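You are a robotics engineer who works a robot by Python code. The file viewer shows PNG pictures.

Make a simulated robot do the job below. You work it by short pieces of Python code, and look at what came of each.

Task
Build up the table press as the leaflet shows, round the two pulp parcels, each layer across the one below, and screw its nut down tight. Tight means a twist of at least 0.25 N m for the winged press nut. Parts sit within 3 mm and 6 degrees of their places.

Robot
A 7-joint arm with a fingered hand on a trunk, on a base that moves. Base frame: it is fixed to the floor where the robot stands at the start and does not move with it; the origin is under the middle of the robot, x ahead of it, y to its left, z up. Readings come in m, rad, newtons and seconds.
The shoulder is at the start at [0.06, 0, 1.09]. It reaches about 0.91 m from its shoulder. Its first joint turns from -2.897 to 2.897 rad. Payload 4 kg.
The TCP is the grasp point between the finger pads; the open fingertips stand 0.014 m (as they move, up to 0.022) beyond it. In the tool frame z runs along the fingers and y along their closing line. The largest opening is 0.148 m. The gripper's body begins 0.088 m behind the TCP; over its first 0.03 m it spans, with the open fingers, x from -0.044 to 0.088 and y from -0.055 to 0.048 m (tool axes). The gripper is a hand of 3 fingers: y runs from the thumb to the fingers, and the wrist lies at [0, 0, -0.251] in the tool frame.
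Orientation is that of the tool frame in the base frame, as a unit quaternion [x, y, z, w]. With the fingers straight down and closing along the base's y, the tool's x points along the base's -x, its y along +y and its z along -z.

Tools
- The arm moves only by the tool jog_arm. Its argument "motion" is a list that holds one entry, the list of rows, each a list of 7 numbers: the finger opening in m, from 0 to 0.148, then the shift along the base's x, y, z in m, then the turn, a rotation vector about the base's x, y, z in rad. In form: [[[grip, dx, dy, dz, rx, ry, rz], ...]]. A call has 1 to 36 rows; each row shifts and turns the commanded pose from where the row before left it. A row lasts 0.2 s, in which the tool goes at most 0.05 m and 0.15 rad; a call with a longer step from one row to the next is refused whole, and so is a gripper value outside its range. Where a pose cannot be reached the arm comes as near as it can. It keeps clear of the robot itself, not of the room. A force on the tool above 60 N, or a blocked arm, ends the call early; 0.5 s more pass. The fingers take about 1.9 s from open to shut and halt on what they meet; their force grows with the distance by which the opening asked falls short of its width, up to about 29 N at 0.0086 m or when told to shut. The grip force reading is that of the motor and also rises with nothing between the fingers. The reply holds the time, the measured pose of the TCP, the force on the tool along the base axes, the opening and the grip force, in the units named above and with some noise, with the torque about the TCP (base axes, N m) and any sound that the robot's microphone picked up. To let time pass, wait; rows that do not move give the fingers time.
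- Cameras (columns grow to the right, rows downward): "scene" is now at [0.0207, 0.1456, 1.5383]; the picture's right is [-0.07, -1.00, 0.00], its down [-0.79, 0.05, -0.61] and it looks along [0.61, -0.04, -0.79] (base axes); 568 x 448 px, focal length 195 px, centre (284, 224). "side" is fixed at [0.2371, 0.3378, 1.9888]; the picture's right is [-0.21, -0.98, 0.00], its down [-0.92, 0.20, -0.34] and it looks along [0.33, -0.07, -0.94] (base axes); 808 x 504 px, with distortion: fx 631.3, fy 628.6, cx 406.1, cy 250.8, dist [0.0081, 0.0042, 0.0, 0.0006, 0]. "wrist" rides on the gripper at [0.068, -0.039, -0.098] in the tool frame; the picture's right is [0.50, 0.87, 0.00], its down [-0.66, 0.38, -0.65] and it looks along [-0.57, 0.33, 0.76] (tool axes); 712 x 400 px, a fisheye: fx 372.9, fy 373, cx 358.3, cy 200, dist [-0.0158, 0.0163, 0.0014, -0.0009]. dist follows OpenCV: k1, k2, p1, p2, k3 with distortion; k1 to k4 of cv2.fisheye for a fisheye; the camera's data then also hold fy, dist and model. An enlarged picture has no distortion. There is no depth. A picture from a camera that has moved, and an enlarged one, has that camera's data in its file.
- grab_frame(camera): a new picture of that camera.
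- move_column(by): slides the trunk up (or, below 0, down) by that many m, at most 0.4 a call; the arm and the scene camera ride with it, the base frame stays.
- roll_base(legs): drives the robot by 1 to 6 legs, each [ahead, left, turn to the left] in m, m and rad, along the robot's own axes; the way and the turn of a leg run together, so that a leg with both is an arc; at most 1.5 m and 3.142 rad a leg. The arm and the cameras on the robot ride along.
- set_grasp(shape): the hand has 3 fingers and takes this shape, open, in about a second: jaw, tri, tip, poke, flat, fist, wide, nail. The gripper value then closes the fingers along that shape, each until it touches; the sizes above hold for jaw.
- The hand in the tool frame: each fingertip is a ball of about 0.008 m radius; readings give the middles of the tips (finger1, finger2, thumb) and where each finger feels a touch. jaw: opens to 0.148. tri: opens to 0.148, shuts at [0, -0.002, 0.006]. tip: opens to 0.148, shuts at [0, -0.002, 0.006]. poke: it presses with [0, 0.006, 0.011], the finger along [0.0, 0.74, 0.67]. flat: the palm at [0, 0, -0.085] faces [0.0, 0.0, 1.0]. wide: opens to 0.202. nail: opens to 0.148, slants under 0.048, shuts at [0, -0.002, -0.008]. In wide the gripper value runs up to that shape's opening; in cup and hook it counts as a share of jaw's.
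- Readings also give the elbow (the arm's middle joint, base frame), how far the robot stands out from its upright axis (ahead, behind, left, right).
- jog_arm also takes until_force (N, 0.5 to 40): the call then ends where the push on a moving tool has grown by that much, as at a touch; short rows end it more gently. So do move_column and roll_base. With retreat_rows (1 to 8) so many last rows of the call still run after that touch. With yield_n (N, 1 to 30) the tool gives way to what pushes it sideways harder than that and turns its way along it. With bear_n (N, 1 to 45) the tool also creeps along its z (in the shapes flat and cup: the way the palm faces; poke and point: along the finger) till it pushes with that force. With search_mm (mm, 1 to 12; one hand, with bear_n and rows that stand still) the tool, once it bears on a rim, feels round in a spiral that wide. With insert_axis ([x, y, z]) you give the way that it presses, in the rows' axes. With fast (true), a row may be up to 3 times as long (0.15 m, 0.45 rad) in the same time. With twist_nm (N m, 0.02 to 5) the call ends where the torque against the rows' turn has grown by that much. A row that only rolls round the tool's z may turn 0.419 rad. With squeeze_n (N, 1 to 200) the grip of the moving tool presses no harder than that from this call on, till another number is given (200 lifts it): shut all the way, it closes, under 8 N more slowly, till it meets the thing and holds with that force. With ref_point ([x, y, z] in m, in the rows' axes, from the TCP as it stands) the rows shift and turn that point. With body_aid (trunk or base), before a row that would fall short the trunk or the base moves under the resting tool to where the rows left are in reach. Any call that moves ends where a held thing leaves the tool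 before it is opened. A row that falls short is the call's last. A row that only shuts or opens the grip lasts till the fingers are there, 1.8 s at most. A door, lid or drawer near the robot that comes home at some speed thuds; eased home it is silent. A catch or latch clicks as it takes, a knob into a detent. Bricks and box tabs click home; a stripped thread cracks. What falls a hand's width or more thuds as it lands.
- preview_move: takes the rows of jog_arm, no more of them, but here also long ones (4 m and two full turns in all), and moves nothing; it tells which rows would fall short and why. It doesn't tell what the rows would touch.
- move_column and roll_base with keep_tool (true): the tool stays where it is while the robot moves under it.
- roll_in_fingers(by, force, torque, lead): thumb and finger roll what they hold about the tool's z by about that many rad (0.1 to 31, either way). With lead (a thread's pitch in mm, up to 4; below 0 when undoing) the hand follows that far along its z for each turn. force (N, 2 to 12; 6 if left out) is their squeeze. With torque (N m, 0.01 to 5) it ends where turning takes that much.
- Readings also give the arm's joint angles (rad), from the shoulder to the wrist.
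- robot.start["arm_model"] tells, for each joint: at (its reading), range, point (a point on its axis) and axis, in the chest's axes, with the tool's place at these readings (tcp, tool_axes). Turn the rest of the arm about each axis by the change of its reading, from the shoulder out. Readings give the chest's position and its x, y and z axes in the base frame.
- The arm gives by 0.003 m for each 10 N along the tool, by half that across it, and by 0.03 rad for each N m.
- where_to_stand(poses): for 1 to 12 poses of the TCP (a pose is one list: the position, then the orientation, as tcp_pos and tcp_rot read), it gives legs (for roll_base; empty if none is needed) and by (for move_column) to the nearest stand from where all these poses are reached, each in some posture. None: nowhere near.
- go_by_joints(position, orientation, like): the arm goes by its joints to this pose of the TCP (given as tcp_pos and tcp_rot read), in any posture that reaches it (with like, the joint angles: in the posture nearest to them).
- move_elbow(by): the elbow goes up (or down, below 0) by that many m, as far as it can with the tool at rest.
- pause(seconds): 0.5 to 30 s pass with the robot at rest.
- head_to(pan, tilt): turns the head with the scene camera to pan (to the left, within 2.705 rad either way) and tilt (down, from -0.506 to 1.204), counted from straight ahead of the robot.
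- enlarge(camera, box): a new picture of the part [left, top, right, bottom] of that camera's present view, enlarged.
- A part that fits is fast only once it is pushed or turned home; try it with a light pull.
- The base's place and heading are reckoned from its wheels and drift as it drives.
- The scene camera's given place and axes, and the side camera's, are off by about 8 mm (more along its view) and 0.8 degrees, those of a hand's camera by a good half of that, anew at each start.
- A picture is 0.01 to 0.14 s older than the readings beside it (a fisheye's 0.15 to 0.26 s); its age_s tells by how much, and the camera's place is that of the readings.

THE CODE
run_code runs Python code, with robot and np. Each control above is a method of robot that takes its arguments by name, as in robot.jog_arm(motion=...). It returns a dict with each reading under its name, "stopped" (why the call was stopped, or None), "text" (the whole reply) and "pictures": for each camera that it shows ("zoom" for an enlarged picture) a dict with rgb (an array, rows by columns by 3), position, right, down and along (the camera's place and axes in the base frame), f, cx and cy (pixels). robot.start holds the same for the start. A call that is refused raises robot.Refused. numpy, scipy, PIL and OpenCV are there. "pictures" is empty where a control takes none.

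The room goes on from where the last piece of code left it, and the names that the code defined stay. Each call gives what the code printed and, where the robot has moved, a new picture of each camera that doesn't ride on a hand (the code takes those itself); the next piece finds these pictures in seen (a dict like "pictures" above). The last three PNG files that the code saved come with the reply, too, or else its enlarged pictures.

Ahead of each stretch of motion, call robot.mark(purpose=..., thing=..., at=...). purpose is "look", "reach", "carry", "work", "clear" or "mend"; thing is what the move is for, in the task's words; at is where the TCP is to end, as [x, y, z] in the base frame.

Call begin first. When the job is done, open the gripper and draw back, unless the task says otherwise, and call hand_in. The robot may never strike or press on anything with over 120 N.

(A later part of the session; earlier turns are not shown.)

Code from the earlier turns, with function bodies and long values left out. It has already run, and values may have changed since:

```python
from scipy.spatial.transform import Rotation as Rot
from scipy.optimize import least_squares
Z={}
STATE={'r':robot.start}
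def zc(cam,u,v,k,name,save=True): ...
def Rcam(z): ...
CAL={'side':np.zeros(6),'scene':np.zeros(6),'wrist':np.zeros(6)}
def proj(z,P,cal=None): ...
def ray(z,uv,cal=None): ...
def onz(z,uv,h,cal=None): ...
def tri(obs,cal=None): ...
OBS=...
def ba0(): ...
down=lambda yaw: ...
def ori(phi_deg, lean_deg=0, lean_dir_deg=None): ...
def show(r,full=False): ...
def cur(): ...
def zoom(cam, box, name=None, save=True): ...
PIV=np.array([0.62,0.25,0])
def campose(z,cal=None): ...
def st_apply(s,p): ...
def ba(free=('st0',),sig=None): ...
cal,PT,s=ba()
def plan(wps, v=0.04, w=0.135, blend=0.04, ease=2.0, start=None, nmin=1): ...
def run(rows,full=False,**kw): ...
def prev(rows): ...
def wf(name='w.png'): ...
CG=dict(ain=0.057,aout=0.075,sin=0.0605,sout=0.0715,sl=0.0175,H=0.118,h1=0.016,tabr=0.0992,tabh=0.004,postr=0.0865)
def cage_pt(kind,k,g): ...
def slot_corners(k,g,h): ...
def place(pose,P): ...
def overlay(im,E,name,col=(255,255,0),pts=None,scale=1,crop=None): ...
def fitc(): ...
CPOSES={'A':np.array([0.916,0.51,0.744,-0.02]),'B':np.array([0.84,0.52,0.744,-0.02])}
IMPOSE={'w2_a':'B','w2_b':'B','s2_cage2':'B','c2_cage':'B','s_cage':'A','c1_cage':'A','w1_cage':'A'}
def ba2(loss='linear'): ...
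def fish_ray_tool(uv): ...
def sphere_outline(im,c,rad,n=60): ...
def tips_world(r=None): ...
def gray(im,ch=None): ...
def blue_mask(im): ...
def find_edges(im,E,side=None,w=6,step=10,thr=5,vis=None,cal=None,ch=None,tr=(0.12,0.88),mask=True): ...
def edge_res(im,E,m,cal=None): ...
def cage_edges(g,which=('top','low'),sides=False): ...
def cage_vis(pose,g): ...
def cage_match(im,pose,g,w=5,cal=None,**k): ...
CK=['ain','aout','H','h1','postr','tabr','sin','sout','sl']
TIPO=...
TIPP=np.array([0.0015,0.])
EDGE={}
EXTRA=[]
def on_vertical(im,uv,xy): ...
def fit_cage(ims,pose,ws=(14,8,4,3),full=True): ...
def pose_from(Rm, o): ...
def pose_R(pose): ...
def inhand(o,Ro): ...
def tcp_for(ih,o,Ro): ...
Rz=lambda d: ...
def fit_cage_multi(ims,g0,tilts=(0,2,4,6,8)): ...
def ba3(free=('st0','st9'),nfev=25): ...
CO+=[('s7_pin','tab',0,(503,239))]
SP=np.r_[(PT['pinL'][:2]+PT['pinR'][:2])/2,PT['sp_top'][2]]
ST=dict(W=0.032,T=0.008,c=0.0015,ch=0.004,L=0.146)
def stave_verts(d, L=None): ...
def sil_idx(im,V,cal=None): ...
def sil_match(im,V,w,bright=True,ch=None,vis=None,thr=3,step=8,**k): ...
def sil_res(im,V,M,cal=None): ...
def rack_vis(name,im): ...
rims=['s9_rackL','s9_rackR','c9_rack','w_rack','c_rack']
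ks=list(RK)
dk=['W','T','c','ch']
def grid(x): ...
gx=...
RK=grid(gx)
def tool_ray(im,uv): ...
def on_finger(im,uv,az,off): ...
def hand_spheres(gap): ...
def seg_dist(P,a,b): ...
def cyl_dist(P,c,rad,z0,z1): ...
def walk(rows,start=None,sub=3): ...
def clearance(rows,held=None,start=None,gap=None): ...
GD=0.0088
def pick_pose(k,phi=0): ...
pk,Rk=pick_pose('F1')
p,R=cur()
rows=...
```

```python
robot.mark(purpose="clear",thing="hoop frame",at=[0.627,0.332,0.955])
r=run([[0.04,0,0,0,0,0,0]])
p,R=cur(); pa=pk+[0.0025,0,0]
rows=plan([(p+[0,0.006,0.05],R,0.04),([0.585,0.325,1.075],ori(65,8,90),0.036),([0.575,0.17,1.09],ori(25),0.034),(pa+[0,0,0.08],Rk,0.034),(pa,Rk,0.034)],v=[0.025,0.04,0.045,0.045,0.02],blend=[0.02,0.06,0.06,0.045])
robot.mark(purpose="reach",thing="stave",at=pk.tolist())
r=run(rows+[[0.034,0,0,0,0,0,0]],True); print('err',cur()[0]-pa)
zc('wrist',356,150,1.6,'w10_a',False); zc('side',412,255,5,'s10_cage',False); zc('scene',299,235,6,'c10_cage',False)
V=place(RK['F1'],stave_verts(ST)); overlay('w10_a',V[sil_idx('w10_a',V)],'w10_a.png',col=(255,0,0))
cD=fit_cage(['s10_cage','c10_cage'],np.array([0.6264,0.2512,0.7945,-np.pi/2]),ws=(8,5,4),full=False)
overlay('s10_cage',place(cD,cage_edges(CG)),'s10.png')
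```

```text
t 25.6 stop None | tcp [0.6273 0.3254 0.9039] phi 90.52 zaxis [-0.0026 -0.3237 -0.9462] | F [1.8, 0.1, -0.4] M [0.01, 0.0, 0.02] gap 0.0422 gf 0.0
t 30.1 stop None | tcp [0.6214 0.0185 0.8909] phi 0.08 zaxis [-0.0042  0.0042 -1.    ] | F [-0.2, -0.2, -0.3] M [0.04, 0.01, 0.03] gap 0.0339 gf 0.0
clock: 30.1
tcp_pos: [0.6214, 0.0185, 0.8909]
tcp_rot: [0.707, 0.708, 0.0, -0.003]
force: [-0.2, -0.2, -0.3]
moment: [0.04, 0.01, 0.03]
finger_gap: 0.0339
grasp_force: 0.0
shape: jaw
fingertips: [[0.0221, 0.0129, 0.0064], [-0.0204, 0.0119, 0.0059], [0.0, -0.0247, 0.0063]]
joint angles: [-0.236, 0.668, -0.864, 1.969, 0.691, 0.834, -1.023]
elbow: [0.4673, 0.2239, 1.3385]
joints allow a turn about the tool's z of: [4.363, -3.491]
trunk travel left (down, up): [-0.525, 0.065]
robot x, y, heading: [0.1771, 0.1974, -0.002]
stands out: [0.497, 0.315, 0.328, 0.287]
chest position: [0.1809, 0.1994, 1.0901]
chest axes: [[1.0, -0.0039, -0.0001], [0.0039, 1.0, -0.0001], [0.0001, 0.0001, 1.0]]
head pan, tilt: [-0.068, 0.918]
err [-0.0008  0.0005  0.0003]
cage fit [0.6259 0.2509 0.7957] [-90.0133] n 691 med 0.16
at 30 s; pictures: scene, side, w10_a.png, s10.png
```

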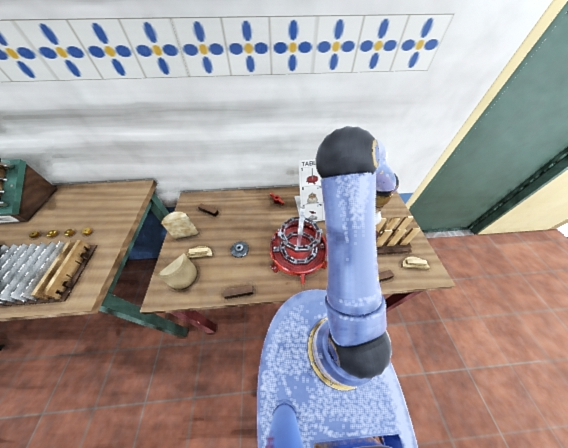

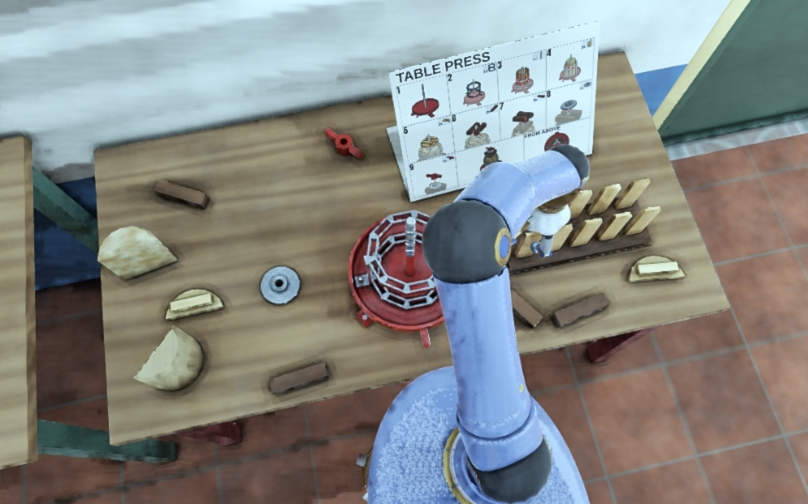

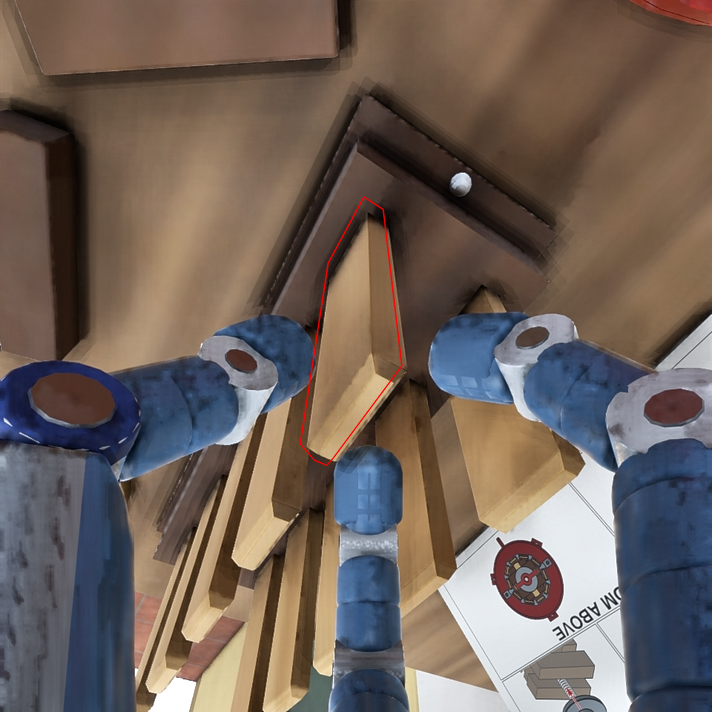

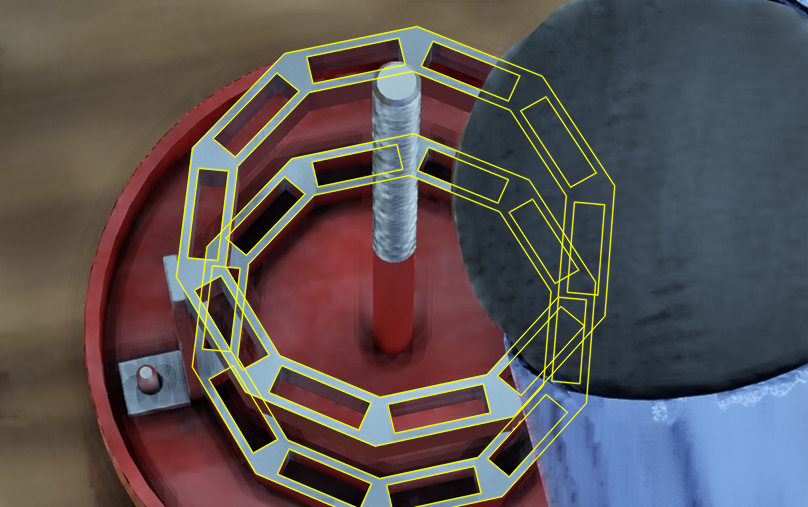

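```python
def ba3(free=('st0','st9'),nfev=20):
    names=list(OBS); P0=np.array([PT[n] if n in PT else tri(OBS[n])[0] for n in names]); pk=list(CPOSES); ln=[len(CPOSES[k]) for k in pk]; npk=sum(ln); nk=len(CK); nf=3*len(free)
    def un(x):
        cal=dict(CAL); cal.update({'side':x[0:6],'scene':x[6:12],'wrist':x[12:18]}); tp=x[18:20]; i=20
        cal.update(zip(free,x[i:i+nf].reshape(-1,3))); i+=nf
        g=dict(CG); g.update(zip(CK,x[i:i+nk])); i+=nk
        return cal,dict(zip(pk,np.split(x[i:i+npk],np.cumsum(ln)[:-1]))),g,x[i+npk:].reshape(-1,3),tp
    ims=sorted({im for n in names for im,_ in OBS[n]})
    idx={im:[(i,uv) for i,n in enumerate(names) for m,uv in OBS[n] if m==im] for im in ims}
    CT=[c for c in CO if c[1] in('tab','post')]
    def res(x):
        cal,cp,g,P,tp=un(x); o=[]; E=cage_edges(g); EW={k:place(cp[k],E) for k in set(IMPOSE[im] for im in EDGE)}
        for im,m in EDGE.items(): o.append(edge_res(im,EW[IMPOSE[im]],m,cal)/((1.0 if Z[im]['cam']=='wrist' else 0.6)*np.sqrt(max(len(m),40)/40)))
        for c in CT: o.append((proj(c[0],place(cp[IMPOSE[c[0]]],cage_pt(c[1],c[2],g)),cal)-c[3])/(1.3 if c[1]=='tab' else 2.5))
        for im in ims:
            ii=[i for i,_ in idx[im]]; uv=np.array([u for _,u in idx[im]],float)
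            o.append(((proj(im,P[ii],cal)-uv)/Z[im].get('sg',1.2)).ravel())
        for im,p,uv,sg in TIPO:
            q=p+np.r_[p[:2]/np.linalg.norm(p[:2])*tp[0],tp[1]]; z=Z[im]
            o.append((proj(im,st_apply(cal['st%d'%z['stand']],z['tcp']+Rot.from_quat(z['rot']).apply(q)),cal)-uv)/sg)
        o.append((tp-[0.0015,0])/0.001)
        for c,s in (('side',1.2),('scene',1),('wrist',.55)): o+=[cal[c][:3]/(0.009*s),cal[c][3:]/(np.array([.005,.005,.01])*s)]
        for f in free: o.append(cal[f]/np.array([.006,.006,.01]))
        D=dict(zip(names,P))
        o.append([(D[a][2]-D[b][2])/0.0005 for a,b in (('pinL','pinR'),('scrL','scrR'),('F1','F5'),('F1','F3'),('F1','B1'),('p1a','p2a'),('p2a','p2b'),('b1a','b1b'))])
        o.append(((D['pinL']+D['pinR'])/2-D['sp_top'])[:2]/0.0003)
        o.append([(np.linalg.norm(D['pinL']-D['pinR'])/2-g['tabr'])/0.0003,(cp['A'][2]-cp['B'][2])/0.0001])
        for f in EXTRA: o.append(f(cal,cp,g,D))
        return np.concatenate(o)
    x0=np.r_[CAL['side'],CAL['scene'],CAL['wrist'],TIPP,np.concatenate([CAL[f] for f in free]),[CG[k] for k in CK],np.concatenate([CPOSES[k] for k in pk]),P0.ravel()]
    s=least_squares(res,x0,loss='soft_l1',x_scale=0.001,max_nfev=nfev)
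    cal,cp,g,P,tp=un(s.x); CAL.update(cal); CPOSES.update(cp); CG.update({k:float(v) for k,v in g.items()}); PT.update(dict(zip(names,P))); TIPP[:]=tp
    s.sd=np.sqrt(np.diag(np.linalg.pinv(s.jac.T@s.jac))); return s
zc('wrist',356,150,1.6,'w10_a',False); zc('wrist',356,160,5,'w10_b')
def fit_stave(ims,pose,ws=(12,6,3),L=None,vis=None,prior=(0.01,0.01,0.01,0.05,0.03,0.03),ch=None,verbose=True,bright=True):
    V=stave_verts(ST,L); p0=np.array(pose,float); pose=p0.copy()
    for w in ws:
        M={im:sil_match(im,place(pose,V),w if Z[im]['cam']=='wrist' else max(2.5,w/2),vis=vis,thr=2,ch=ch,bright=bright,step=6) for im in ims}
        s=least_squares(lambda x:np.concatenate([sil_res(im,place(x,V),m) for im,m in M.items()]+[(x-p0)/np.array(prior)]),pose,loss='cauchy',f_scale=max(.6,w/4),x_scale=0.001); pose=s.x
    if verbose: print('stave',pose[:3],np.degrees(pose[3:]).round(2),'n',len(s.fun)-6,'med',np.median(np.abs(s.fun)).round(2))
    return pose
q=fit_stave(['w10_a'],RK['F1'],vis=lambda p,t:p[2]>0.79,prior=(.01,.01,.003,.01,.003,.003)); print(q[:3]-RK['F1'][:3])
V=place(q,stave_verts(ST)); overlay('w10_a',V[sil_idx('w10_a',V)],'w10_o.png',col=(255,0,0),pts=[PT['rackscr']])
```

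```text
stave [0.6189 0.0175 0.8989] [-0.13  0.    0.03] n 44 med 0.04
[ 0.0021 -0.0006 -0.0005]
at 30 s; pictures: w10_b.png, w10_o.png
```

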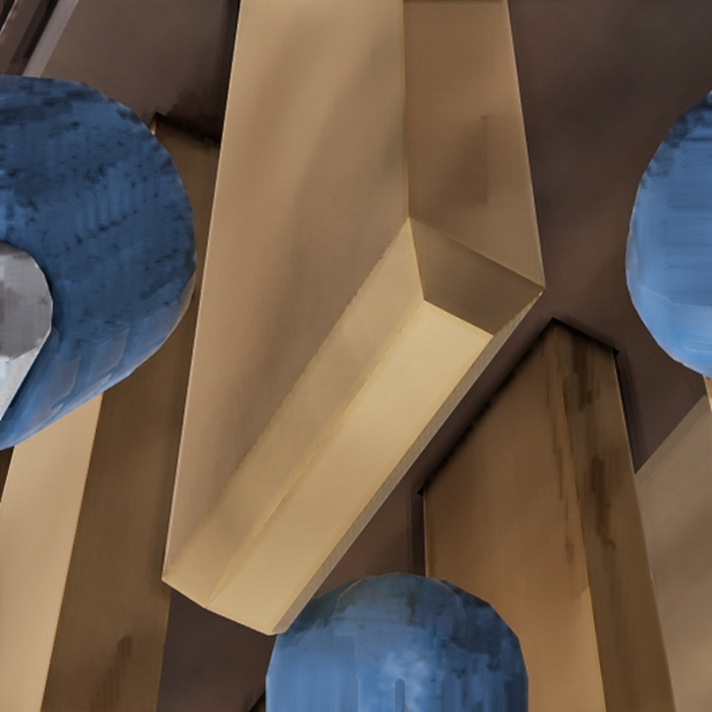

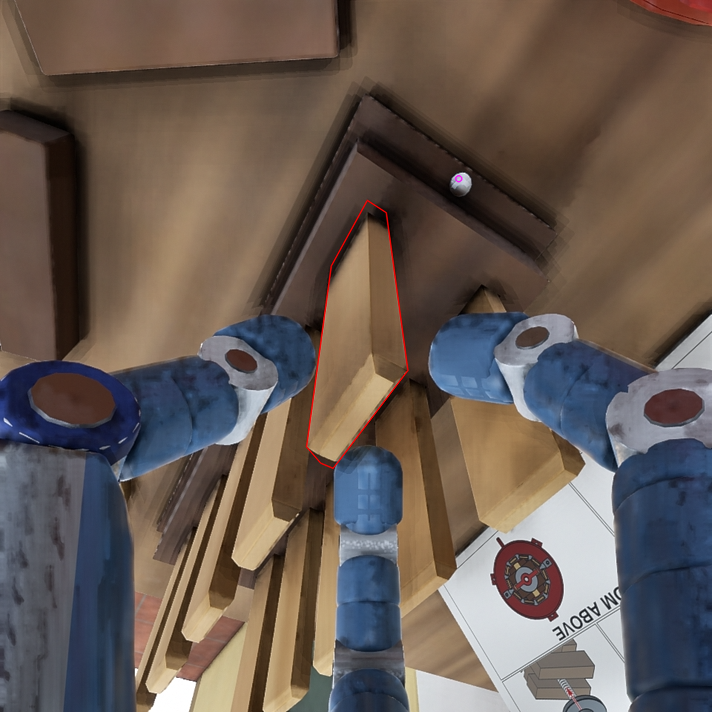

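```python
VO=[(6-1,(410,217)),(4,(544,288)),(1,(425,299)),(0,(492,335)),(6,(163,579)),(2,(207,607)),(3,(273,634))]
def res(x):
    d=dict(ST); d.update(zip(['T','c','ch'],x[3:])); V=place(np.r_[x[:3],0,0,0],stave_verts(d))
    return np.concatenate([proj('w10_b',V[i])-uv for i,uv in VO])
s=least_squares(res,np.r_[RK['F1'][:3],0.01,0.0025,0.005],x_scale=0.001); print(s.x,s.fun.round(1))
ST.update(c=float(s.x[4]),ch=float(s.x[5]))
CPOSES['gx']=gx.copy(); CPOSES['sd']=np.array([ST[k] for k in dk])
rims=['s9_rackL','s9_rackR','c9_rack','w_rack']
MM={(k,im):sil_match(im,place(RK[k],stave_verts(ST,0.125)),4 if im[0]!='c' else 2.5,vis=rack_vis(k,im),thr=2,step=16) for k in ks for im in rims}
MM['F1','w10_a']=sil_match('w10_a',place(q,stave_verts(ST,0.125)),3,vis=lambda p,t:0.79<p[2]<0.885,thr=2,step=10)
def ex_rack(cal,cp,g,D):
    d=dict(ST); d.update(zip(dk,cp['sd'])); V=stave_verts(d,0.125); G=grid(cp['gx']); W={k:place(G[k],V) for k in G}
    o=[sil_res(im,W[k],m,cal)/(2.0 if im!='w10_a' else 1.5) for (k,im),m in MM.items()]
    o+=[(proj('w10_b',W['F1'][i],cal)-uv)/5 for i,uv in VO]
    return np.concatenate(o)
EXTRA[:]=[ex_rack]
OBS['rackscr']+=[('w10_a',(461,184))]; Z['w10_a']['sg']=1.5
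CPOSES['D']=cD.copy()
for im in ('s10_cage','c10_cage'): IMPOSE[im]='D'; EDGE[im]=cage_match(im,cD,CG,2.5,thr=3)
import time; t=time.time(); s=ba3(nfev=12); print(time.time()-t)
print(CAL,CPOSES,{k:round(v,4) for k,v in CG.items()},TIPP,s.cost); print(s.sd[:20])
for n in ('sp_top','pinL','pinR','nut','rackscr'): print(n,PT[n],[np.round(proj(im,PT[n])-uv,1).tolist() for im,uv in OBS[n]])
gx=CPOSES['gx']; ST.update(zip(dk,map(float,CPOSES['sd']))); RK=grid(gx)
print([(proj('w10_b',place(RK['F1'],stave_verts(ST))[i])-uv).round(1) for i,uv in VO])
```

```text
[0.6192 0.017  0.8943 0.01   0.0025 0.004 ] [-0.3  0.3  1.2  0.3 -0.6  0.8  1.7  0.   1.  -0.5 -0.2 -0.5 -3.  -0.7]
4.631653785705566
{'side': array([ 0.0061,  0.0009,  0.0036, -0.0066, -0.0021,  0.0033]), 'scene': array([-0.0029,  0.0057,  0.0076, -0.0037,  0.0026,  0.0113]), 'wrist': array([ 0.0029,  0.0025, -0.0047, -0.0021,  0.0037,  0.0017]), 'st0': array([ 0.0012,  0.0008, -0.0011]), 'st1': array([0., 0., 0.]), 'st9': array([-0.0007,  0.0018,  0.0009])} {'A': array([ 0.9176,  0.5103,  0.7467, -0.0232]), 'B': array([ 0.8267,  0.5161,  0.7468, -0.0154]), 'C': array([ 0.6289,  0.258 ,  0.8479, -1.5778,  0.0532, -0.0097]), 'gx': array([0.6178, 0.0181, 0.8988, 0.0582, 0.0598, 0.0029]), 'sd': array([0.0341, 0.0102, 0.0026, 0.004 ]), 'D': array([ 0.6266,  0.251 ,  0.797 , -1.5699])} {'ain': 0.06, 'aout': 0.0772, 'sin': 0.0631, 'sout': 0.0741, 'sl': 0.0174, 'H': 0.1184, 'h1': 0.0128, 'tabr': 0.0984, 'tabh': 0.004, 'postr': 0.0834} [ 0.0027 -0.0033] 123.17121144950066
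[0.0006 0.0006 0.0008 0.0008 0.0008 0.0014 0.0008 0.0007 0.0007 0.0007 0.001  0.0012 0.0003 0.0004 0.0006 0.0002 0.0007 0.0012 0.0004 0.0013]
sp_top [0.6268 0.2518 1.054 ] [[-0.2, -0.2], [-0.0, -0.5], [-0.6, 0.5], [0.4, -1.1], [0.3, -2.0], [0.3, -0.4]]
pinL [0.6268 0.3498 0.8142] [[1.0, 0.4], [0.4, 0.3], [0.4, 2.9], [0.5, 0.1], [-0.8, -0.7], [5.0, 4.4]]
pinR [0.6269 0.1531 0.8142] [[-1.0, 0.3], [0.0, 0.2], [3.1, 2.3], [-1.0, -0.6], [-0.4, -0.9]]
nut [0.9576 0.326  0.7758] [[0.6, 0.3], [1.2, 0.5], [0.5, 0.8], [-0.5, 1.2], [4.4, 2.0]]
rackscr [0.6451 0.0618 0.7562] [[1.0, -0.1], [-0.7, -1.1], [0.8, -0.6], [1.0, -0.2], [3.9, 0.1], [0.3, -4.2]]
[array([-2.1, -3.6]), array([ 5.8, -0.5]), array([-1.2,  1.7]), array([2.5, 1.5]), array([-5.8,  5.6]), array([-4.1,  6.2]), array([-5.7,  6.3])]
at 30 s; pictures: none, as the robot has not moved
```

```python
CD=CPOSES['D'].copy(); SP=np.r_[CD[:2],PT['sp_top'][2]]; RS=(CG['sin']+CG['sout'])/2; ZR=CD[2]+CG['H']
def stepto(p,R,g,f=1.0):
    p0,R0_=cur(); return [g,*map(float,(np.array(p)-p0)*f),*map(float,(R*R0_.inv()).as_rotvec()*f)]
def still(g,n=1): return [[g,0,0,0,0,0,0]]*n
def ev(deg): return np.array([np.cos(np.radians(deg)),np.sin(np.radians(deg)),0])
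q=fit_stave(['w10_a'],RK['F1'],vis=lambda p,t:0.79<p[2]<0.885,prior=(.003,.003,.001,.01,.003,.003))
pk=np.r_[q[:2]+[0.003,0],RK['F1'][2]-GD]
r=run([stepto(pk,ori(0),0.022),*still(0.0,2)],True)
```

```text
stave [0.6183 0.0173 0.8988] [ 0.2   0.01 -0.  ] n 31 med 0.04
t 31.6 stop None | tcp [0.6215 0.0154 0.8901] phi -0.32 zaxis [ 0.0042  0.0014 -1.    ] | F [0.7, -0.2, -0.1] M [0.02, 0.02, 0.02] gap 0.0121 gf 29.5
clock: 31.6
tcp_pos: [0.6215, 0.0154, 0.8901]
tcp_rot: [0.709, 0.705, 0.002, 0.001]
force: [0.7, -0.2, -0.1]
mean force: [0.04, -0.25, 0.07]
moment: [0.02, 0.02, 0.02]
finger_gap: 0.0121
grasp_force: 29.5
shape: jaw
fingertips: [[0.005, 0.0048, 0.0041], [-0.005, 0.0059, 0.0038], [0.0004, -0.0153, 0.005]]
touch: [[0.003, 0.0021, 0.0049], [-0.0026, 0.0025, 0.0035], [-0.0002, -0.0102, 0.0051]]
joint angles: [-0.232, 0.665, -0.86, 1.976, 0.702, 0.822, -1.026]
elbow: [0.468, 0.2213, 1.342]
joints allow a turn about the tool's z of: [4.363, -3.491]
trunk travel left (down, up): [-0.525, 0.065]
robot x, y, heading: [0.1771, 0.1974, -0.002]
stands out: [0.494, 0.315, 0.328, 0.287]
chest position: [0.1809, 0.1994, 1.0901]
chest axes: [[1.0, -0.0039, -0.0001], [0.0039, 1.0, 0.0], [0.0001, 0.0, 1.0]]
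head pan, tilt: [-0.068, 0.918]
at 32 s; pictures: scene, side
```

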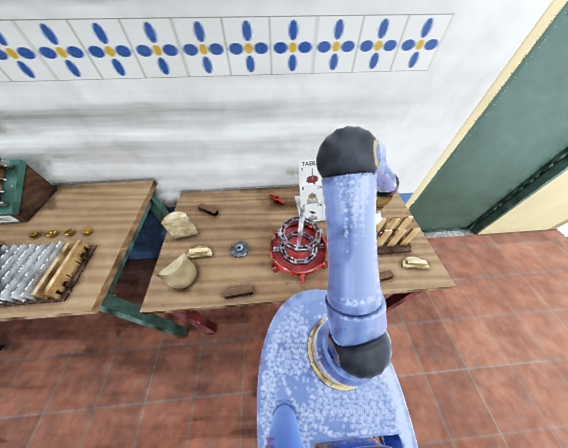

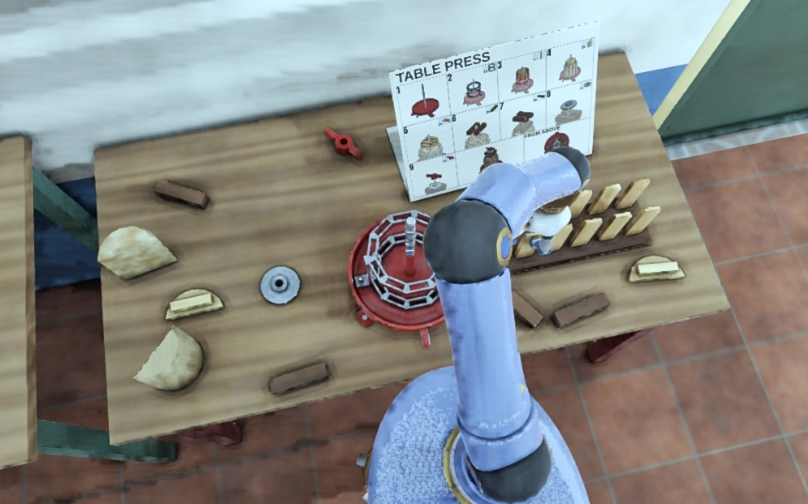

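```python
STATE['est']=(np.array([0.6213,0.0165,0.8901]),ori(-0.1))
def meas():
    r=STATE['r']; return np.array(r['tcp_pos'],float),Rot.from_quat(r['tcp_rot'])
def cur(): return STATE['est']
def inhand(o,Ro):
    p,R=meas(); return R.inv().apply(o-p), R.inv()*Ro
LOG=[]
def run(rows,full=False,quiet=False,**kw):
    r=None
    for i in range(0,len(rows),36):
        ch=rows[i:i+36]; p,R=STATE['est']
        for row in ch: p=p+np.array(row[1:4]); R=Rot.from_rotvec(row[4:])*R
        r=robot.jog_arm(motion=[ch],**kw); STATE['grip']=ch[-1][0]; STATE['r']=r
        if not quiet or r['stopped']: show(r,full)
        pm,Rm=meas()
        if r['stopped'] or np.linalg.norm(pm-p)>0.006 or 'bear_n' in kw or 'yield_n' in kw: STATE['est']=(pm,Rm)
        else:
            dr=(Rm*R.inv()).as_rotvec(); LOG.append((pm-p,dr)); STATE['est']=(p+0.35*(pm-p),Rot.from_rotvec(0.35*dr)*R)
        if r['stopped']: break
    return r
def stave_ih0(): # nominal stave pose in the tool frame (x = thickness along tool y)
    return np.array([0,-0.0045,-GD]), ori(0).inv()
def slot_pose(a,z,phi): return np.r_[SP[:2]+ev(a)[:2]*RS,z], Rz(phi)
ihs=stave_ih0()
p,R=cur()
ph,Rh=tcp_for(ihs,*slot_pose(180,ZR+ST['L']+0.015,0))
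rows=plan([(p+[0,0,0.07],R),([0.605,0.045,1.085],R),(ph+[0,0,0.012],Rh),(ph,Rh)],v=[0.02,0.04,0.04,0.012],blend=[0.025,0.07,0.012])
held=np.array([[x,-0.0045,z] for x in(-.017,0,.017) for z in np.linspace(-0.009,0.141,8)])
clearance(rows,held,gap=0.012)
robot.mark(purpose="carry",thing="stave",at=(ph-[0,0,0.135]).tolist())
r=run(rows+still(0,2),True); print(meas()[0]-ph)
zc('wrist',356,100,2.0,'w11_a',False); zc('wrist',368,60,5,'w11_b',False); zc('side',412,255,5,'s11_a')
p,R=meas(); g0=pose_from(R*ihs[1],p+R.apply(ihs[0]))
for im in ('w11_a','w11_b'):
    V=place(g0,stave_verts(ST)); overlay(im,list(V[sil_idx(im,V)])+list(place(CD,cage_edges(CG))),im+'.png')
```

```text
15 rows; spindle clearance hand (np.float64(0.0434), 12) held (np.float64(0.0558), 12)
t 35.1 stop None | tcp [0.5646 0.2508 1.0715] phi -0.32 zaxis [ 0.0042  0.0014 -1.    ] | F [0.1, 0.5, -0.8] M [0.0, 0.01, -0.04] gap 0.0117 gf 29.0
clock: 35.1
tcp_pos: [0.5646, 0.2508, 1.0715]
tcp_rot: [0.709, 0.705, 0.002, 0.001]
force: [0.1, 0.5, -0.8]
mean force: [0.11, -0.38, -0.48]
moment: [0.0, 0.01, -0.04]
finger_gap: 0.0117
grasp_force: 29.0
shape: jaw
fingertips: [[0.0051, 0.0061, 0.0038], [-0.0039, 0.0062, 0.0033], [-0.0005, -0.0136, 0.0047]]
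touch: [-, -, [0.0, -0.0091, 0.0053]]
joint angles: [-1.274, -0.113, -1.047, 2.07, -0.106, 1.124, 0.279]
elbow: [0.2621, 0.1696, 1.4284]
joints allow a turn about the tool's z of: [2.793, -4.363]
trunk travel left (down, up): [-0.525, 0.065]
robot x, y, heading: [0.1771, 0.1974, -0.002]
stands out: [0.431, 0.315, 0.328, 0.287]
chest position: [0.1801, 0.1994, 1.0903]
chest axes: [[1.0, -0.0039, 0.0], [0.0039, 1.0, 0.0], [0.0, 0.0, 1.0]]
head pan, tilt: [-0.068, 0.918]
[ 0.0022 -0.0002 -0.0001]
at 35 s; pictures: scene, side, s11_a.png, w11_a.png, w11_b.png
```

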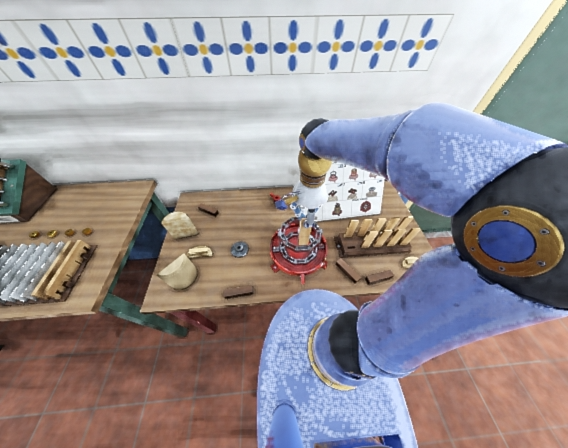

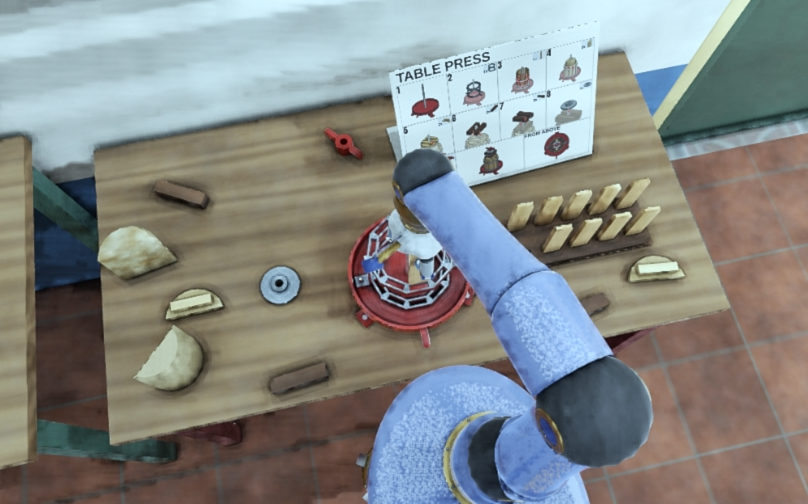

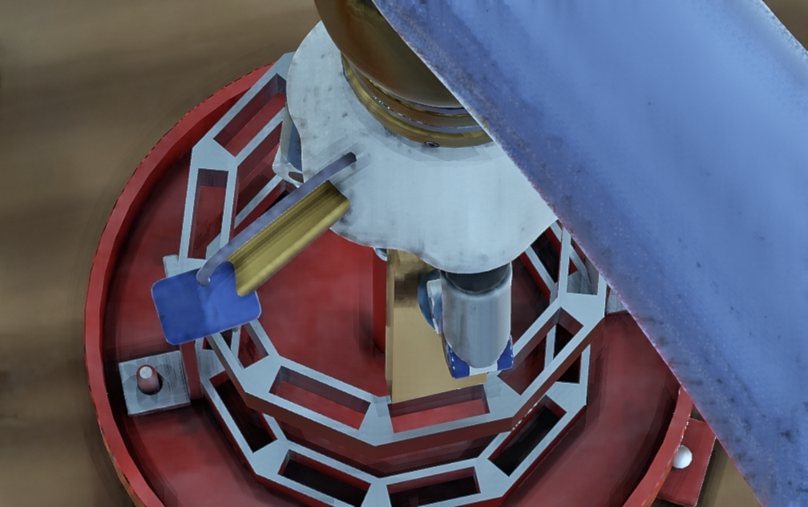

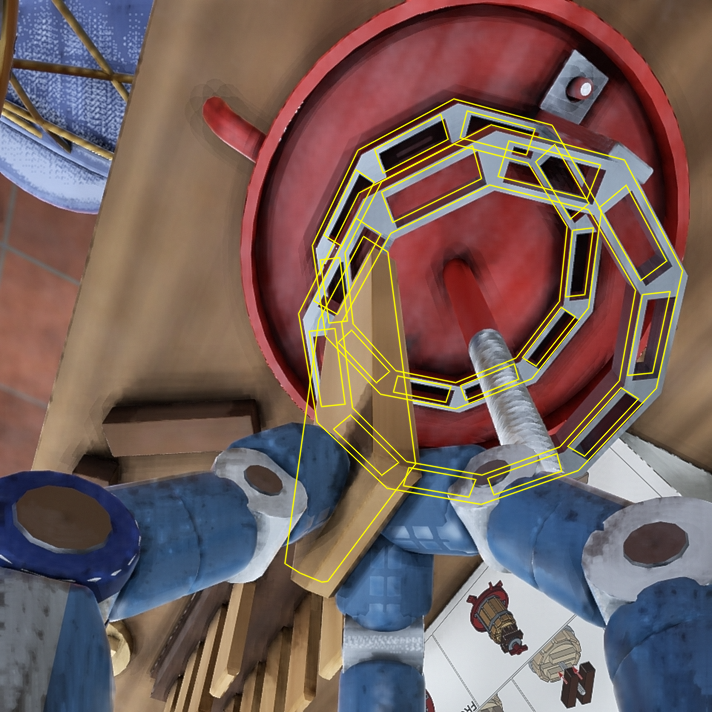

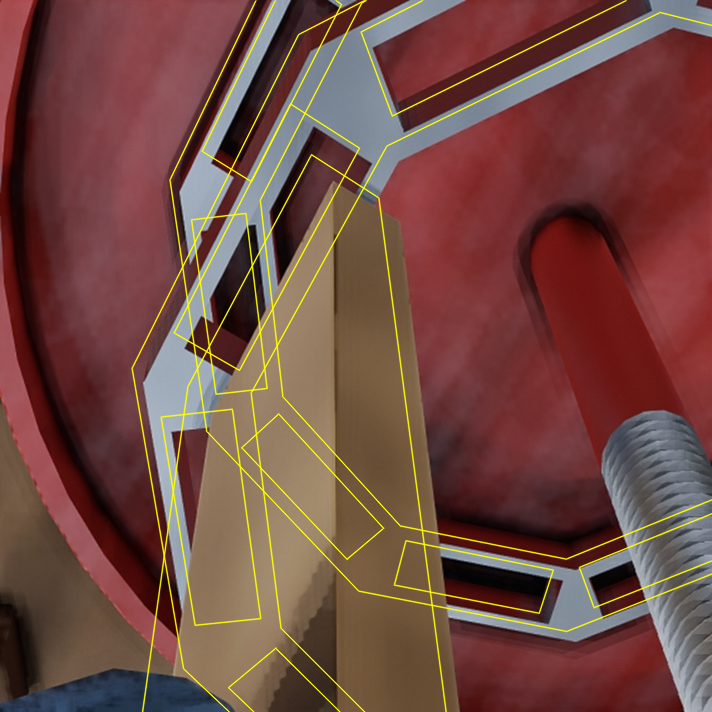

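```python
def campose(z,cal=None):
    cal=cal or CAL
    c=cal[z['cam']]
    if '_R' not in z: z['_R']=Rcam(z)
    R=z['_R']; t=np.array(z['position'])+R@c[3:]; R=R@Rot.from_rotvec(c[:3]).as_matrix()
    if z['cam']!='side':
        s=cal['st%d'%z['stand']]; cs,sn=np.cos(s[2]),np.sin(s[2]); S=np.array([[cs,-sn,0],[sn,cs,0],[0,0,1]])
        t=S@(t-PIV)+PIV+np.array([s[0],s[1],0]); R=S@R
    if 'T' in z: R=z['T'][0]@R; t=z['T'][0]@t+z['T'][1]
    return R,t
def register(ims,full=True,ws=(12,6,3),also=()):
    for im in list(ims)+list(also): Z[im].pop('T',None)
    q=fit_cage(ims,CD,ws=ws,full=full); Rf=(pose_R(CD)*pose_R(q).inv()).as_matrix()
    for im in list(ims)+list(also): Z[im]['T']=(Rf,CD[:3]-Rf@q[:3])
    return q
zc('scene',303,235,6,'c11_a',False)
qw=register(['w11_a'],also=['w11_b']); print(qw[:3]-CD[:3]); qw=register(['w11_a','w11_b'],ws=(16,6,3)); print(qw[:3]-CD[:3])
register(['s11_a'],full=False,ws=(6,4)); register(['c11_a'],full=False,ws=(6,4))
def show_stave(im,q,name,**k):
    V=place(q,stave_verts(ST)); E=[V[[4+i,8+i]] for i in range(4)]+[V[[j+i,j+(i+1)%4]] for i in range(4) for j in(0,4,8,12)]
    overlay(im,E,name,col=(255,0,0),**k)
g1=g0.copy(); g1[:3]+=CD[:3]-qw[:3]
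q=fit_stave(['w11_a','w11_b'],g1,ws=(25,12,6,3),bright=None,ch=(0,1,-0.3))
show_stave('w11_a',q,'o1.png',scale=1.5,crop=(200,180,560,640)); show_stave('s11_a',q,'o2.png',scale=2,crop=(300,200,560,470)); show_stave('c11_a',q,'o3.png',scale=3,crop=(200,100,380,320))
```

```text
cage fit [0.629  0.2508 0.7994] [-89.8537   0.039   -0.1404] n 313 med 0.09
[ 0.0025 -0.0003  0.0024]
cage fit [0.629  0.2507 0.7994] [-89.8533   0.0199  -0.1265] n 567 med 0.14
[ 0.0024 -0.0003  0.0024]
cage fit [0.6266 0.2511 0.7968] [-89.9507] n 296 med 0.1
cage fit [0.6267 0.251  0.7967] [-89.947] n 275 med 0.18
stave [0.5642 0.2445 1.0757] [-4.23  4.81  2.98] n 102 med 0.32
at 35 s; pictures: o1.png, o2.png, o3.png
```

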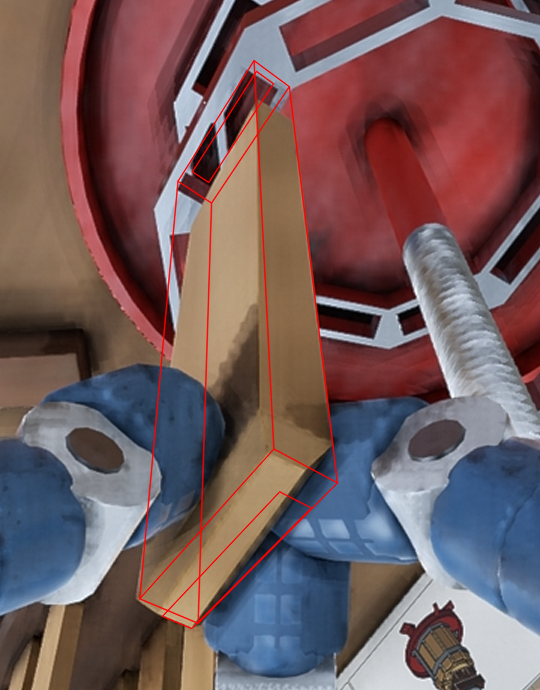

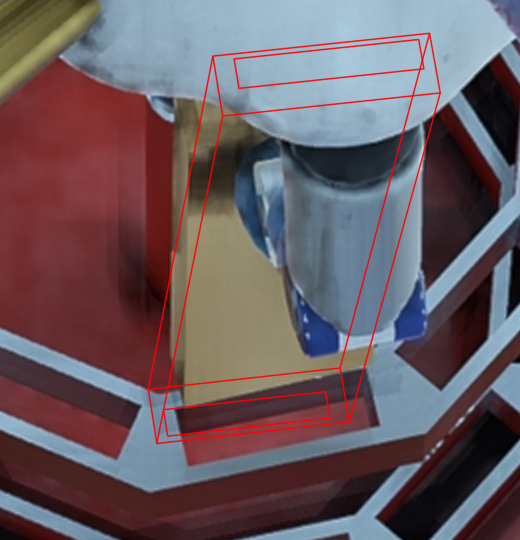

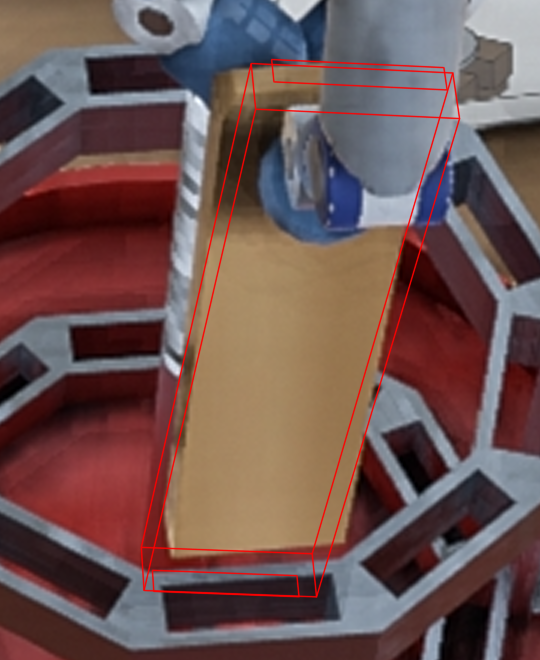

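```python
VV=[('w11_b',9,(335,182),2),('w11_b',8,(400,222),2),('w11_b',10,(211,413),3),('w11_a',5,(373.3,453.3),2),('w11_a',4,(420.7,478),2),('w11_a',6,(291.3,578.7),2),('w11_a',3,(331.3,598.7),2),
('c11_a',9,(257.3,285.7),1),('c11_a',10,(314.7,281),1),('s11_a',9,(393,402.5),1)]
def res(x):
    V=place(x[:6],stave_verts(ST,x[6])); return np.concatenate([(proj(im,V[i])-uv)/sg for im,i,uv,sg in VV])
s=least_squares(res,np.r_[g1,0.15],x_scale=0.001,loss='soft_l1'); print(s.x[:3],np.degrees(s.x[3:6]),s.x[6],s.fun.round(1))
q=s.x[:6]; ST['L']=float(s.x[6])
show_stave('w11_a',q,'o1.png',scale=1.5,crop=(200,180,560,640)); show_stave('s11_a',q,'o2.png',scale=2,crop=(300,200,560,470)); show_stave('c11_a',q,'o3.png',scale=3,crop=(200,100,380,320))
print('bottom',place(q,[0,0,-ST['L']]),'slot',slot_pose(180,ZR,0)[0],'tcp',meas()[0])
```

```text
[0.5599 0.251  1.0813] [ 0.9455  0.106  -0.9681] 0.14858945313108293 [-0.9 -0.3  1.   0.6  0.3  1.1 -0.1  0.3  0.7 -0.   0.2  0.1 -1.1 -0.5  0.1  0.3  0.2  0.2 -0.9  0.8]
bottom [0.5624 0.2512 0.9327] slot [0.5579 0.251  0.9154] tcp [0.5646 0.2508 1.0715]
at 35 s; pictures: o1.png, o2.png, o3.png
```

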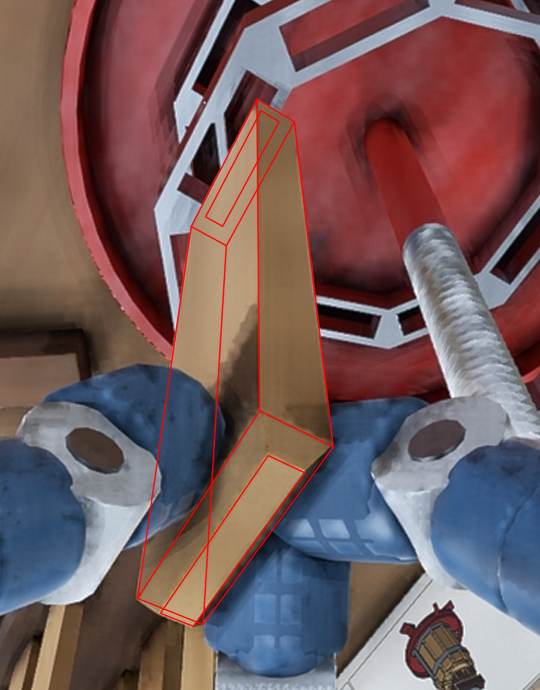

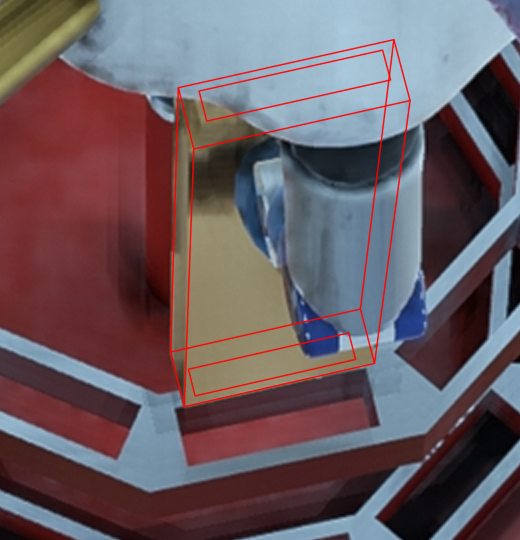

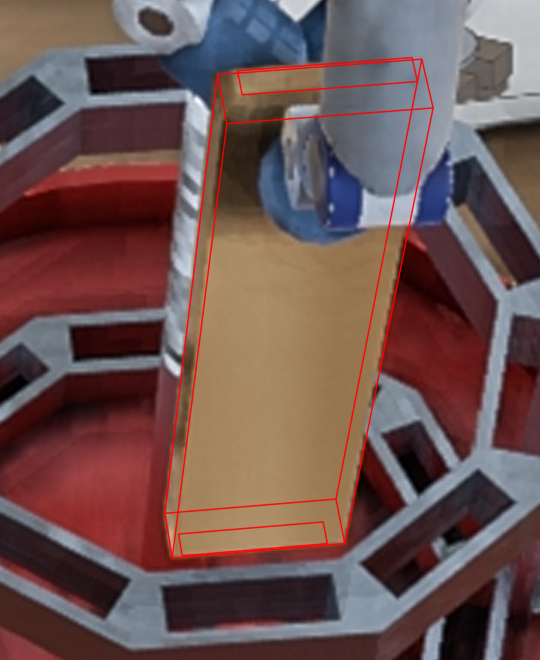

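```python
qs=q.copy()
zz=dict(Z['w11_a']); EDGE['w11_cal']=cage_match('w11_a',CD,CG,2.5,thr=3); zz.pop('T'); Z['w11_cal']=zz; IMPOSE['w11_cal']='D'
CAL_old=dict(CAL); CD_old=CD.copy()
s=ba3(nfev=12)
print(CAL,CPOSES,{k:round(v,4) for k,v in CG.items()},TIPP,s.cost); print(s.sd[:20])
for im,m in EDGE.items(): e=edge_res(im,place(CPOSES[IMPOSE[im]],cage_edges(CG)),m); print(im,len(m),np.median(np.abs(e)).round(2),end='; ')
for n in ('sp_top','pinL','nut','rackscr'): print(n,PT[n],[np.round(proj(im,PT[n])-uv,1).tolist() for im,uv in OBS[n]])
for im,p,uv,sg in TIPO[:4]:
    q_=p+np.r_[p[:2]/np.linalg.norm(p[:2])*TIPP[0],TIPP[1]]; z=Z[im]; print(im,proj(im,z['tcp']+Rot.from_quat(z['rot']).apply(q_))-uv)
```

```text
{'side': array([ 0.0066,  0.0023,  0.0071, -0.0078, -0.0043, -0.0076]), 'scene': array([-0.0036,  0.0081,  0.0106, -0.0052, -0.0033,  0.0028]), 'wrist': array([ 0.0012,  0.0013, -0.0053, -0.0039,  0.0076, -0.0059]), 'st0': array([-0.0003,  0.0023, -0.0042]), 'st1': array([0., 0., 0.]), 'st9': array([-0.0009,  0.0042, -0.0023])} {'A': array([ 0.9189,  0.5095,  0.7548, -0.0272]), 'B': array([ 0.8278,  0.5157,  0.7549, -0.0162]), 'C': array([ 0.6285,  0.2577,  0.8562, -1.5794,  0.0532, -0.0109]), 'gx': array([0.6162, 0.0173, 0.9061, 0.0585, 0.06  , 0.0023]), 'sd': array([0.0343, 0.0103, 0.002 , 0.004 ]), 'D': array([ 0.6261,  0.2508,  0.8058, -1.5729])} {'ain': 0.0601, 'aout': 0.0774, 'sin': 0.0633, 'sout': 0.0743, 'sl': 0.0174, 'H': 0.1188, 'h1': 0.0131, 'tabr': 0.0986, 'tabh': 0.004, 'postr': 0.0837} [ 0.0019 -0.0107] 207.21280704584035
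[0.0006 0.0006 0.0008 0.0007 0.0007 0.0012 0.0007 0.0007 0.0007 0.0007 0.0009 0.001  0.0003 0.0004 0.0006 0.0002 0.0007 0.001  0.0006 0.0015]
s_cage 417 0.12; c1_cage 224 0.15; w1_cage 257 0.26; w_cage 286 0.35; c_cage 194 0.19; w3_a 470 0.36; w3_wide 284 0.22; s3_cage 146 0.17; c3_cage 154 0.16; w7_a 320 0.29; s7_a 418 0.2; w4_a 336 0.53; s10_cage 372 0.19; c10_cage 319 0.21; w11_cal 311 0.82; sp_top [0.6264 0.2516 1.0625] [[-0.5, 0.2], [1.7, -0.1], [-1.5, 1.8], [0.2, -0.1], [-0.2, -0.8], [-0.2, 0.3]]
pinL [0.6268 0.3498 0.8225] [[0.8, 0.4], [1.7, 0.3], [0.5, 3.4], [0.5, 0.2], [-0.3, -0.7], [4.8, 7.3]]
nut [0.9581 0.3247 0.7845] [[0.2, 0.2], [1.0, -0.1], [0.3, 0.4], [-0.3, 1.3], [1.9, 0.1]]
rackscr [0.6444 0.0611 0.7635] [[0.5, 0.1], [0.4, -1.5], [0.3, -0.3], [0.2, 0.1], [5.3, -0.8], [1.9, 0.0]]
w3_tips [ 3.5902 14.1256]
w3_tips [ 8.4288 -3.0166]
w3_tips [ 5.75  18.539]
c3_tip [-0.3318  3.7101]
at 35 s; pictures: none, as the robot has not moved
```

```python
def pose_off(z,cal):
    k='p%s'%z.get('pose',0); return cal.get(k)
def campose(z,cal=None):
    cal=cal or CAL
    c=cal[z['cam']]
    if '_R' not in z: z['_R']=Rcam(z)
    R=z['_R']; t=np.array(z['position'])+R@c[3:]; R=R@Rot.from_rotvec(c[:3]).as_matrix()
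    if z['cam']=='wrist':
        o=pose_off(z,cal)
        if o is not None: D=Rot.from_rotvec(o[3:]).as_matrix(); t=D@(t-z['tcp'])+z['tcp']+o[:3]; R=D@R
    if z['cam']!='side':
        s=cal['st%d'%z['stand']]; cs,sn=np.cos(s[2]),np.sin(s[2]); S=np.array([[cs,-sn,0],[sn,cs,0],[0,0,1]])
        t=S@(t-PIV)+PIV+np.array([s[0],s[1],0]); R=S@R
    if 'T' in z: R=z['T'][0]@R; t=z['T'][0]@t+z['T'][1]
    return R,t
def tool_pt(z,q,cal):
    v=Rot.from_quat(z['rot']).apply(q); o=pose_off(z,cal)
    if o is not None: v=Rot.from_rotvec(o[3:]).apply(v)+o[:3]
    return st_apply(cal['st%d'%z['stand']],z['tcp']+v)
for n in ('w1_tray','w1_cage'): Z[n]['stand']=1; Z[n]['pose']=2.1
def ba3(free=('st0',),nfev=20,sp=0.001,sr=0.002):
    names=list(OBS); P0=np.array([PT[n] if n in PT else tri(OBS[n])[0] for n in names]); pk=list(CPOSES); ln=[len(CPOSES[k]) for k in pk]; npk=sum(ln); nk=len(CK); nf=3*len(free)
    allim={im for n in names for im,_ in OBS[n]}|set(EDGE)
    po=sorted({'p%s'%Z[im].get('pose',0) for im in allim if Z[im]['cam']=='wrist'})
    def un(x):
        cal=dict(CAL); cal.update({'side':x[0:6],'scene':x[6:12],'wrist':x[12:18]}); tp=x[18:20]; i=20
        cal.update(zip(free,x[i:i+nf].reshape(-1,3))); i+=nf
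        cal.update(zip(po,x[i:i+6*len(po)].reshape(-1,6))); i+=6*len(po)
        g=dict(CG); g.update(zip(CK,x[i:i+nk])); i+=nk
        return cal,dict(zip(pk,np.split(x[i:i+npk],np.cumsum(ln)[:-1]))),g,x[i+npk:].reshape(-1,3),tp
    ims=sorted({im for n in names for im,_ in OBS[n]})
    idx={im:[(i,uv) for i,n in enumerate(names) for m,uv in OBS[n] if m==im] for im in ims}
    CT=[c for c in CO if c[1] in('tab','post')]
    def res(x):
        cal,cp,g,P,tp=un(x); o=[]; E=cage_edges(g); EW={k:place(cp[k],E) for k in set(IMPOSE[im] for im in EDGE)}
        for im,m in EDGE.items(): o.append(edge_res(im,EW[IMPOSE[im]],m,cal)/(0.6*np.sqrt(max(len(m),40)/40)))
        for c in CT: o.append((proj(c[0],place(cp[IMPOSE[c[0]]],cage_pt(c[1],c[2],g)),cal)-c[3])/(1.3 if c[1]=='tab' else 2.5))
        for im in ims:
            ii=[i for i,_ in idx[im]]; uv=np.array([u for _,u in idx[im]],float)
            o.append(((proj(im,P[ii],cal)-uv)/Z[im].get('sg',1.2)).ravel())
        for im,p,uv,sg in TIPO:
            q=p+np.r_[p[:2]/np.linalg.norm(p[:2])*tp[0],tp[1]]
            o.append((proj(im,tool_pt(Z[im],q,cal),cal)-uv)/sg)
        o.append(np.repeat((tp-[0.002,-0.0005])/0.002,4))
        for c,s in (('side',1.2),('scene',1),('wrist',.55)): o+=[cal[c][:3]/(0.009*s),cal[c][3:]/(np.array([.005,.005,.01])*s)]
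        for f in free: o.append(cal[f]/np.array([.006,.006,.01]))
        for f in po: o.append(np.repeat(cal[f]/np.array([sp]*3+[sr]*3)/2,4))
        D=dict(zip(names,P))
        o.append([(D[a][2]-D[b][2])/0.0005 for a,b in (('pinL','pinR'),('scrL','scrR'),('F1','F5'),('F1','F3'),('F1','B1'),('p1a','p2a'),('p2a','p2b'),('b1a','b1b'))])
        o.append(((D['pinL']+D['pinR'])/2-D['sp_top'])[:2]/0.0003)
        o.append([(np.linalg.norm(D['pinL']-D['pinR'])/2-g['tabr'])/0.0003,(cp['A'][2]-cp['B'][2])/0.0001])
        for f in EXTRA: o.append(f(cal,cp,g,D))
        return np.concatenate(o)
    x0=np.r_[CAL['side'],CAL['scene'],CAL['wrist'],TIPP,np.concatenate([CAL[f] for f in free]),np.concatenate([CAL.get(f,np.zeros(6)) for f in po]),[CG[k] for k in CK],np.concatenate([CPOSES[k] for k in pk]),P0.ravel()]
    s=least_squares(res,x0,loss='soft_l1',x_scale=0.001,max_nfev=nfev)
    cal,cp,g,P,tp=un(s.x); CAL.update(cal); CPOSES.update(cp); CG.update({k:float(v) for k,v in g.items()}); PT.update(dict(zip(names,P))); TIPP[:]=tp
    s.sd=np.sqrt(np.diag(np.linalg.pinv(s.jac.T@s.jac))); return s
s=ba3(nfev=20)
for k,v in CAL.items(): print(k,v)
print(CPOSES,{k:round(v,4) for k,v in CG.items()},TIPP,s.cost); print(s.sd[:20])
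for im,m in EDGE.items(): e=edge_res(im,place(CPOSES[IMPOSE[im]],cage_edges(CG)),m); print(im,len(m),np.median(np.abs(e)).round(2),end='; ')
print({k:PT[k] for k in('sp_top','pinL','pinR')})
```

```text
side [ 0.0063  0.0002  0.002  -0.0049 -0.0016  0.0011]
scene [-0.0027  0.0044  0.0062 -0.002   0.0043  0.0111]
wrist [ 0.0024  0.0035 -0.0059 -0.0029  0.0016  0.004 ]
st0 [ 0.0008 -0.0007 -0.0006]
st1 [0. 0. 0.]
st9 [-0.0009  0.0042 -0.0023]
p0 [ 0.001  -0.0001 -0.0003  0.0005  0.0005 -0.0001]
p2.1 [-0.0009 -0.0001  0.0004  0.0006 -0.0011  0.0015]
p20.3 [0.     0.0007 0.0002 0.0006 0.0007 0.0004]
p30.1 [ 0.0002 -0.0003  0.0029  0.0006  0.0001  0.    ]
p35.1 [-0.001  -0.0001 -0.0015 -0.0001  0.0022 -0.0008]
p7.1 [ 0.0005  0.0001 -0.0005  0.0005  0.0001 -0.0008]
p9.1 [-0.     -0.0003 -0.0002 -0.0002  0.0002  0.0008]
{'A': array([ 0.9195,  0.5111,  0.7423, -0.0212]), 'B': array([ 0.8281,  0.5167,  0.7423, -0.0138]), 'C': array([ 0.6296,  0.2571,  0.8442, -1.5756,  0.0544, -0.0095]), 'gx': array([0.6181, 0.0164, 0.8966, 0.0581, 0.0601, 0.0025]), 'sd': array([0.0341, 0.0102, 0.0026, 0.0041]), 'D': array([ 0.6274,  0.2499,  0.7927, -1.5678])} {'ain': 0.0603, 'aout': 0.0777, 'sin': 0.0635, 'sout': 0.0745, 'sl': 0.0175, 'H': 0.1188, 'h1': 0.0128, 'tabr': 0.0989, 'tabh': 0.004, 'postr': 0.0839} [ 0.0023 -0.0007] 131.45200446778887
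[0.0006 0.0009 0.0019 0.0011 0.0009 0.0023 0.0008 0.0014 0.0017 0.0011 0.001  0.0016 0.0009 0.0015 0.0018 0.0003 0.0007 0.001  0.0004 0.001 ]
s_cage 417 0.09; c1_cage 224 0.15; w1_cage 257 0.1; w_cage 286 0.16; c_cage 194 0.19; w3_a 470 0.1; w3_wide 284 0.1; s3_cage 146 0.09; c3_cage 154 0.16; w7_a 320 0.13; s7_a 418 0.11; w4_a 336 0.14; s10_cage 372 0.09; c10_cage 319 0.2; w11_cal 311 0.08; {'sp_top': array([0.6277, 0.2506, 1.0505]), 'pinL': array([0.6275, 0.3492, 0.8097]), 'pinR': array([0.628 , 0.1513, 0.8097])}
at 35 s; pictures: none, as the robot has not moved
```

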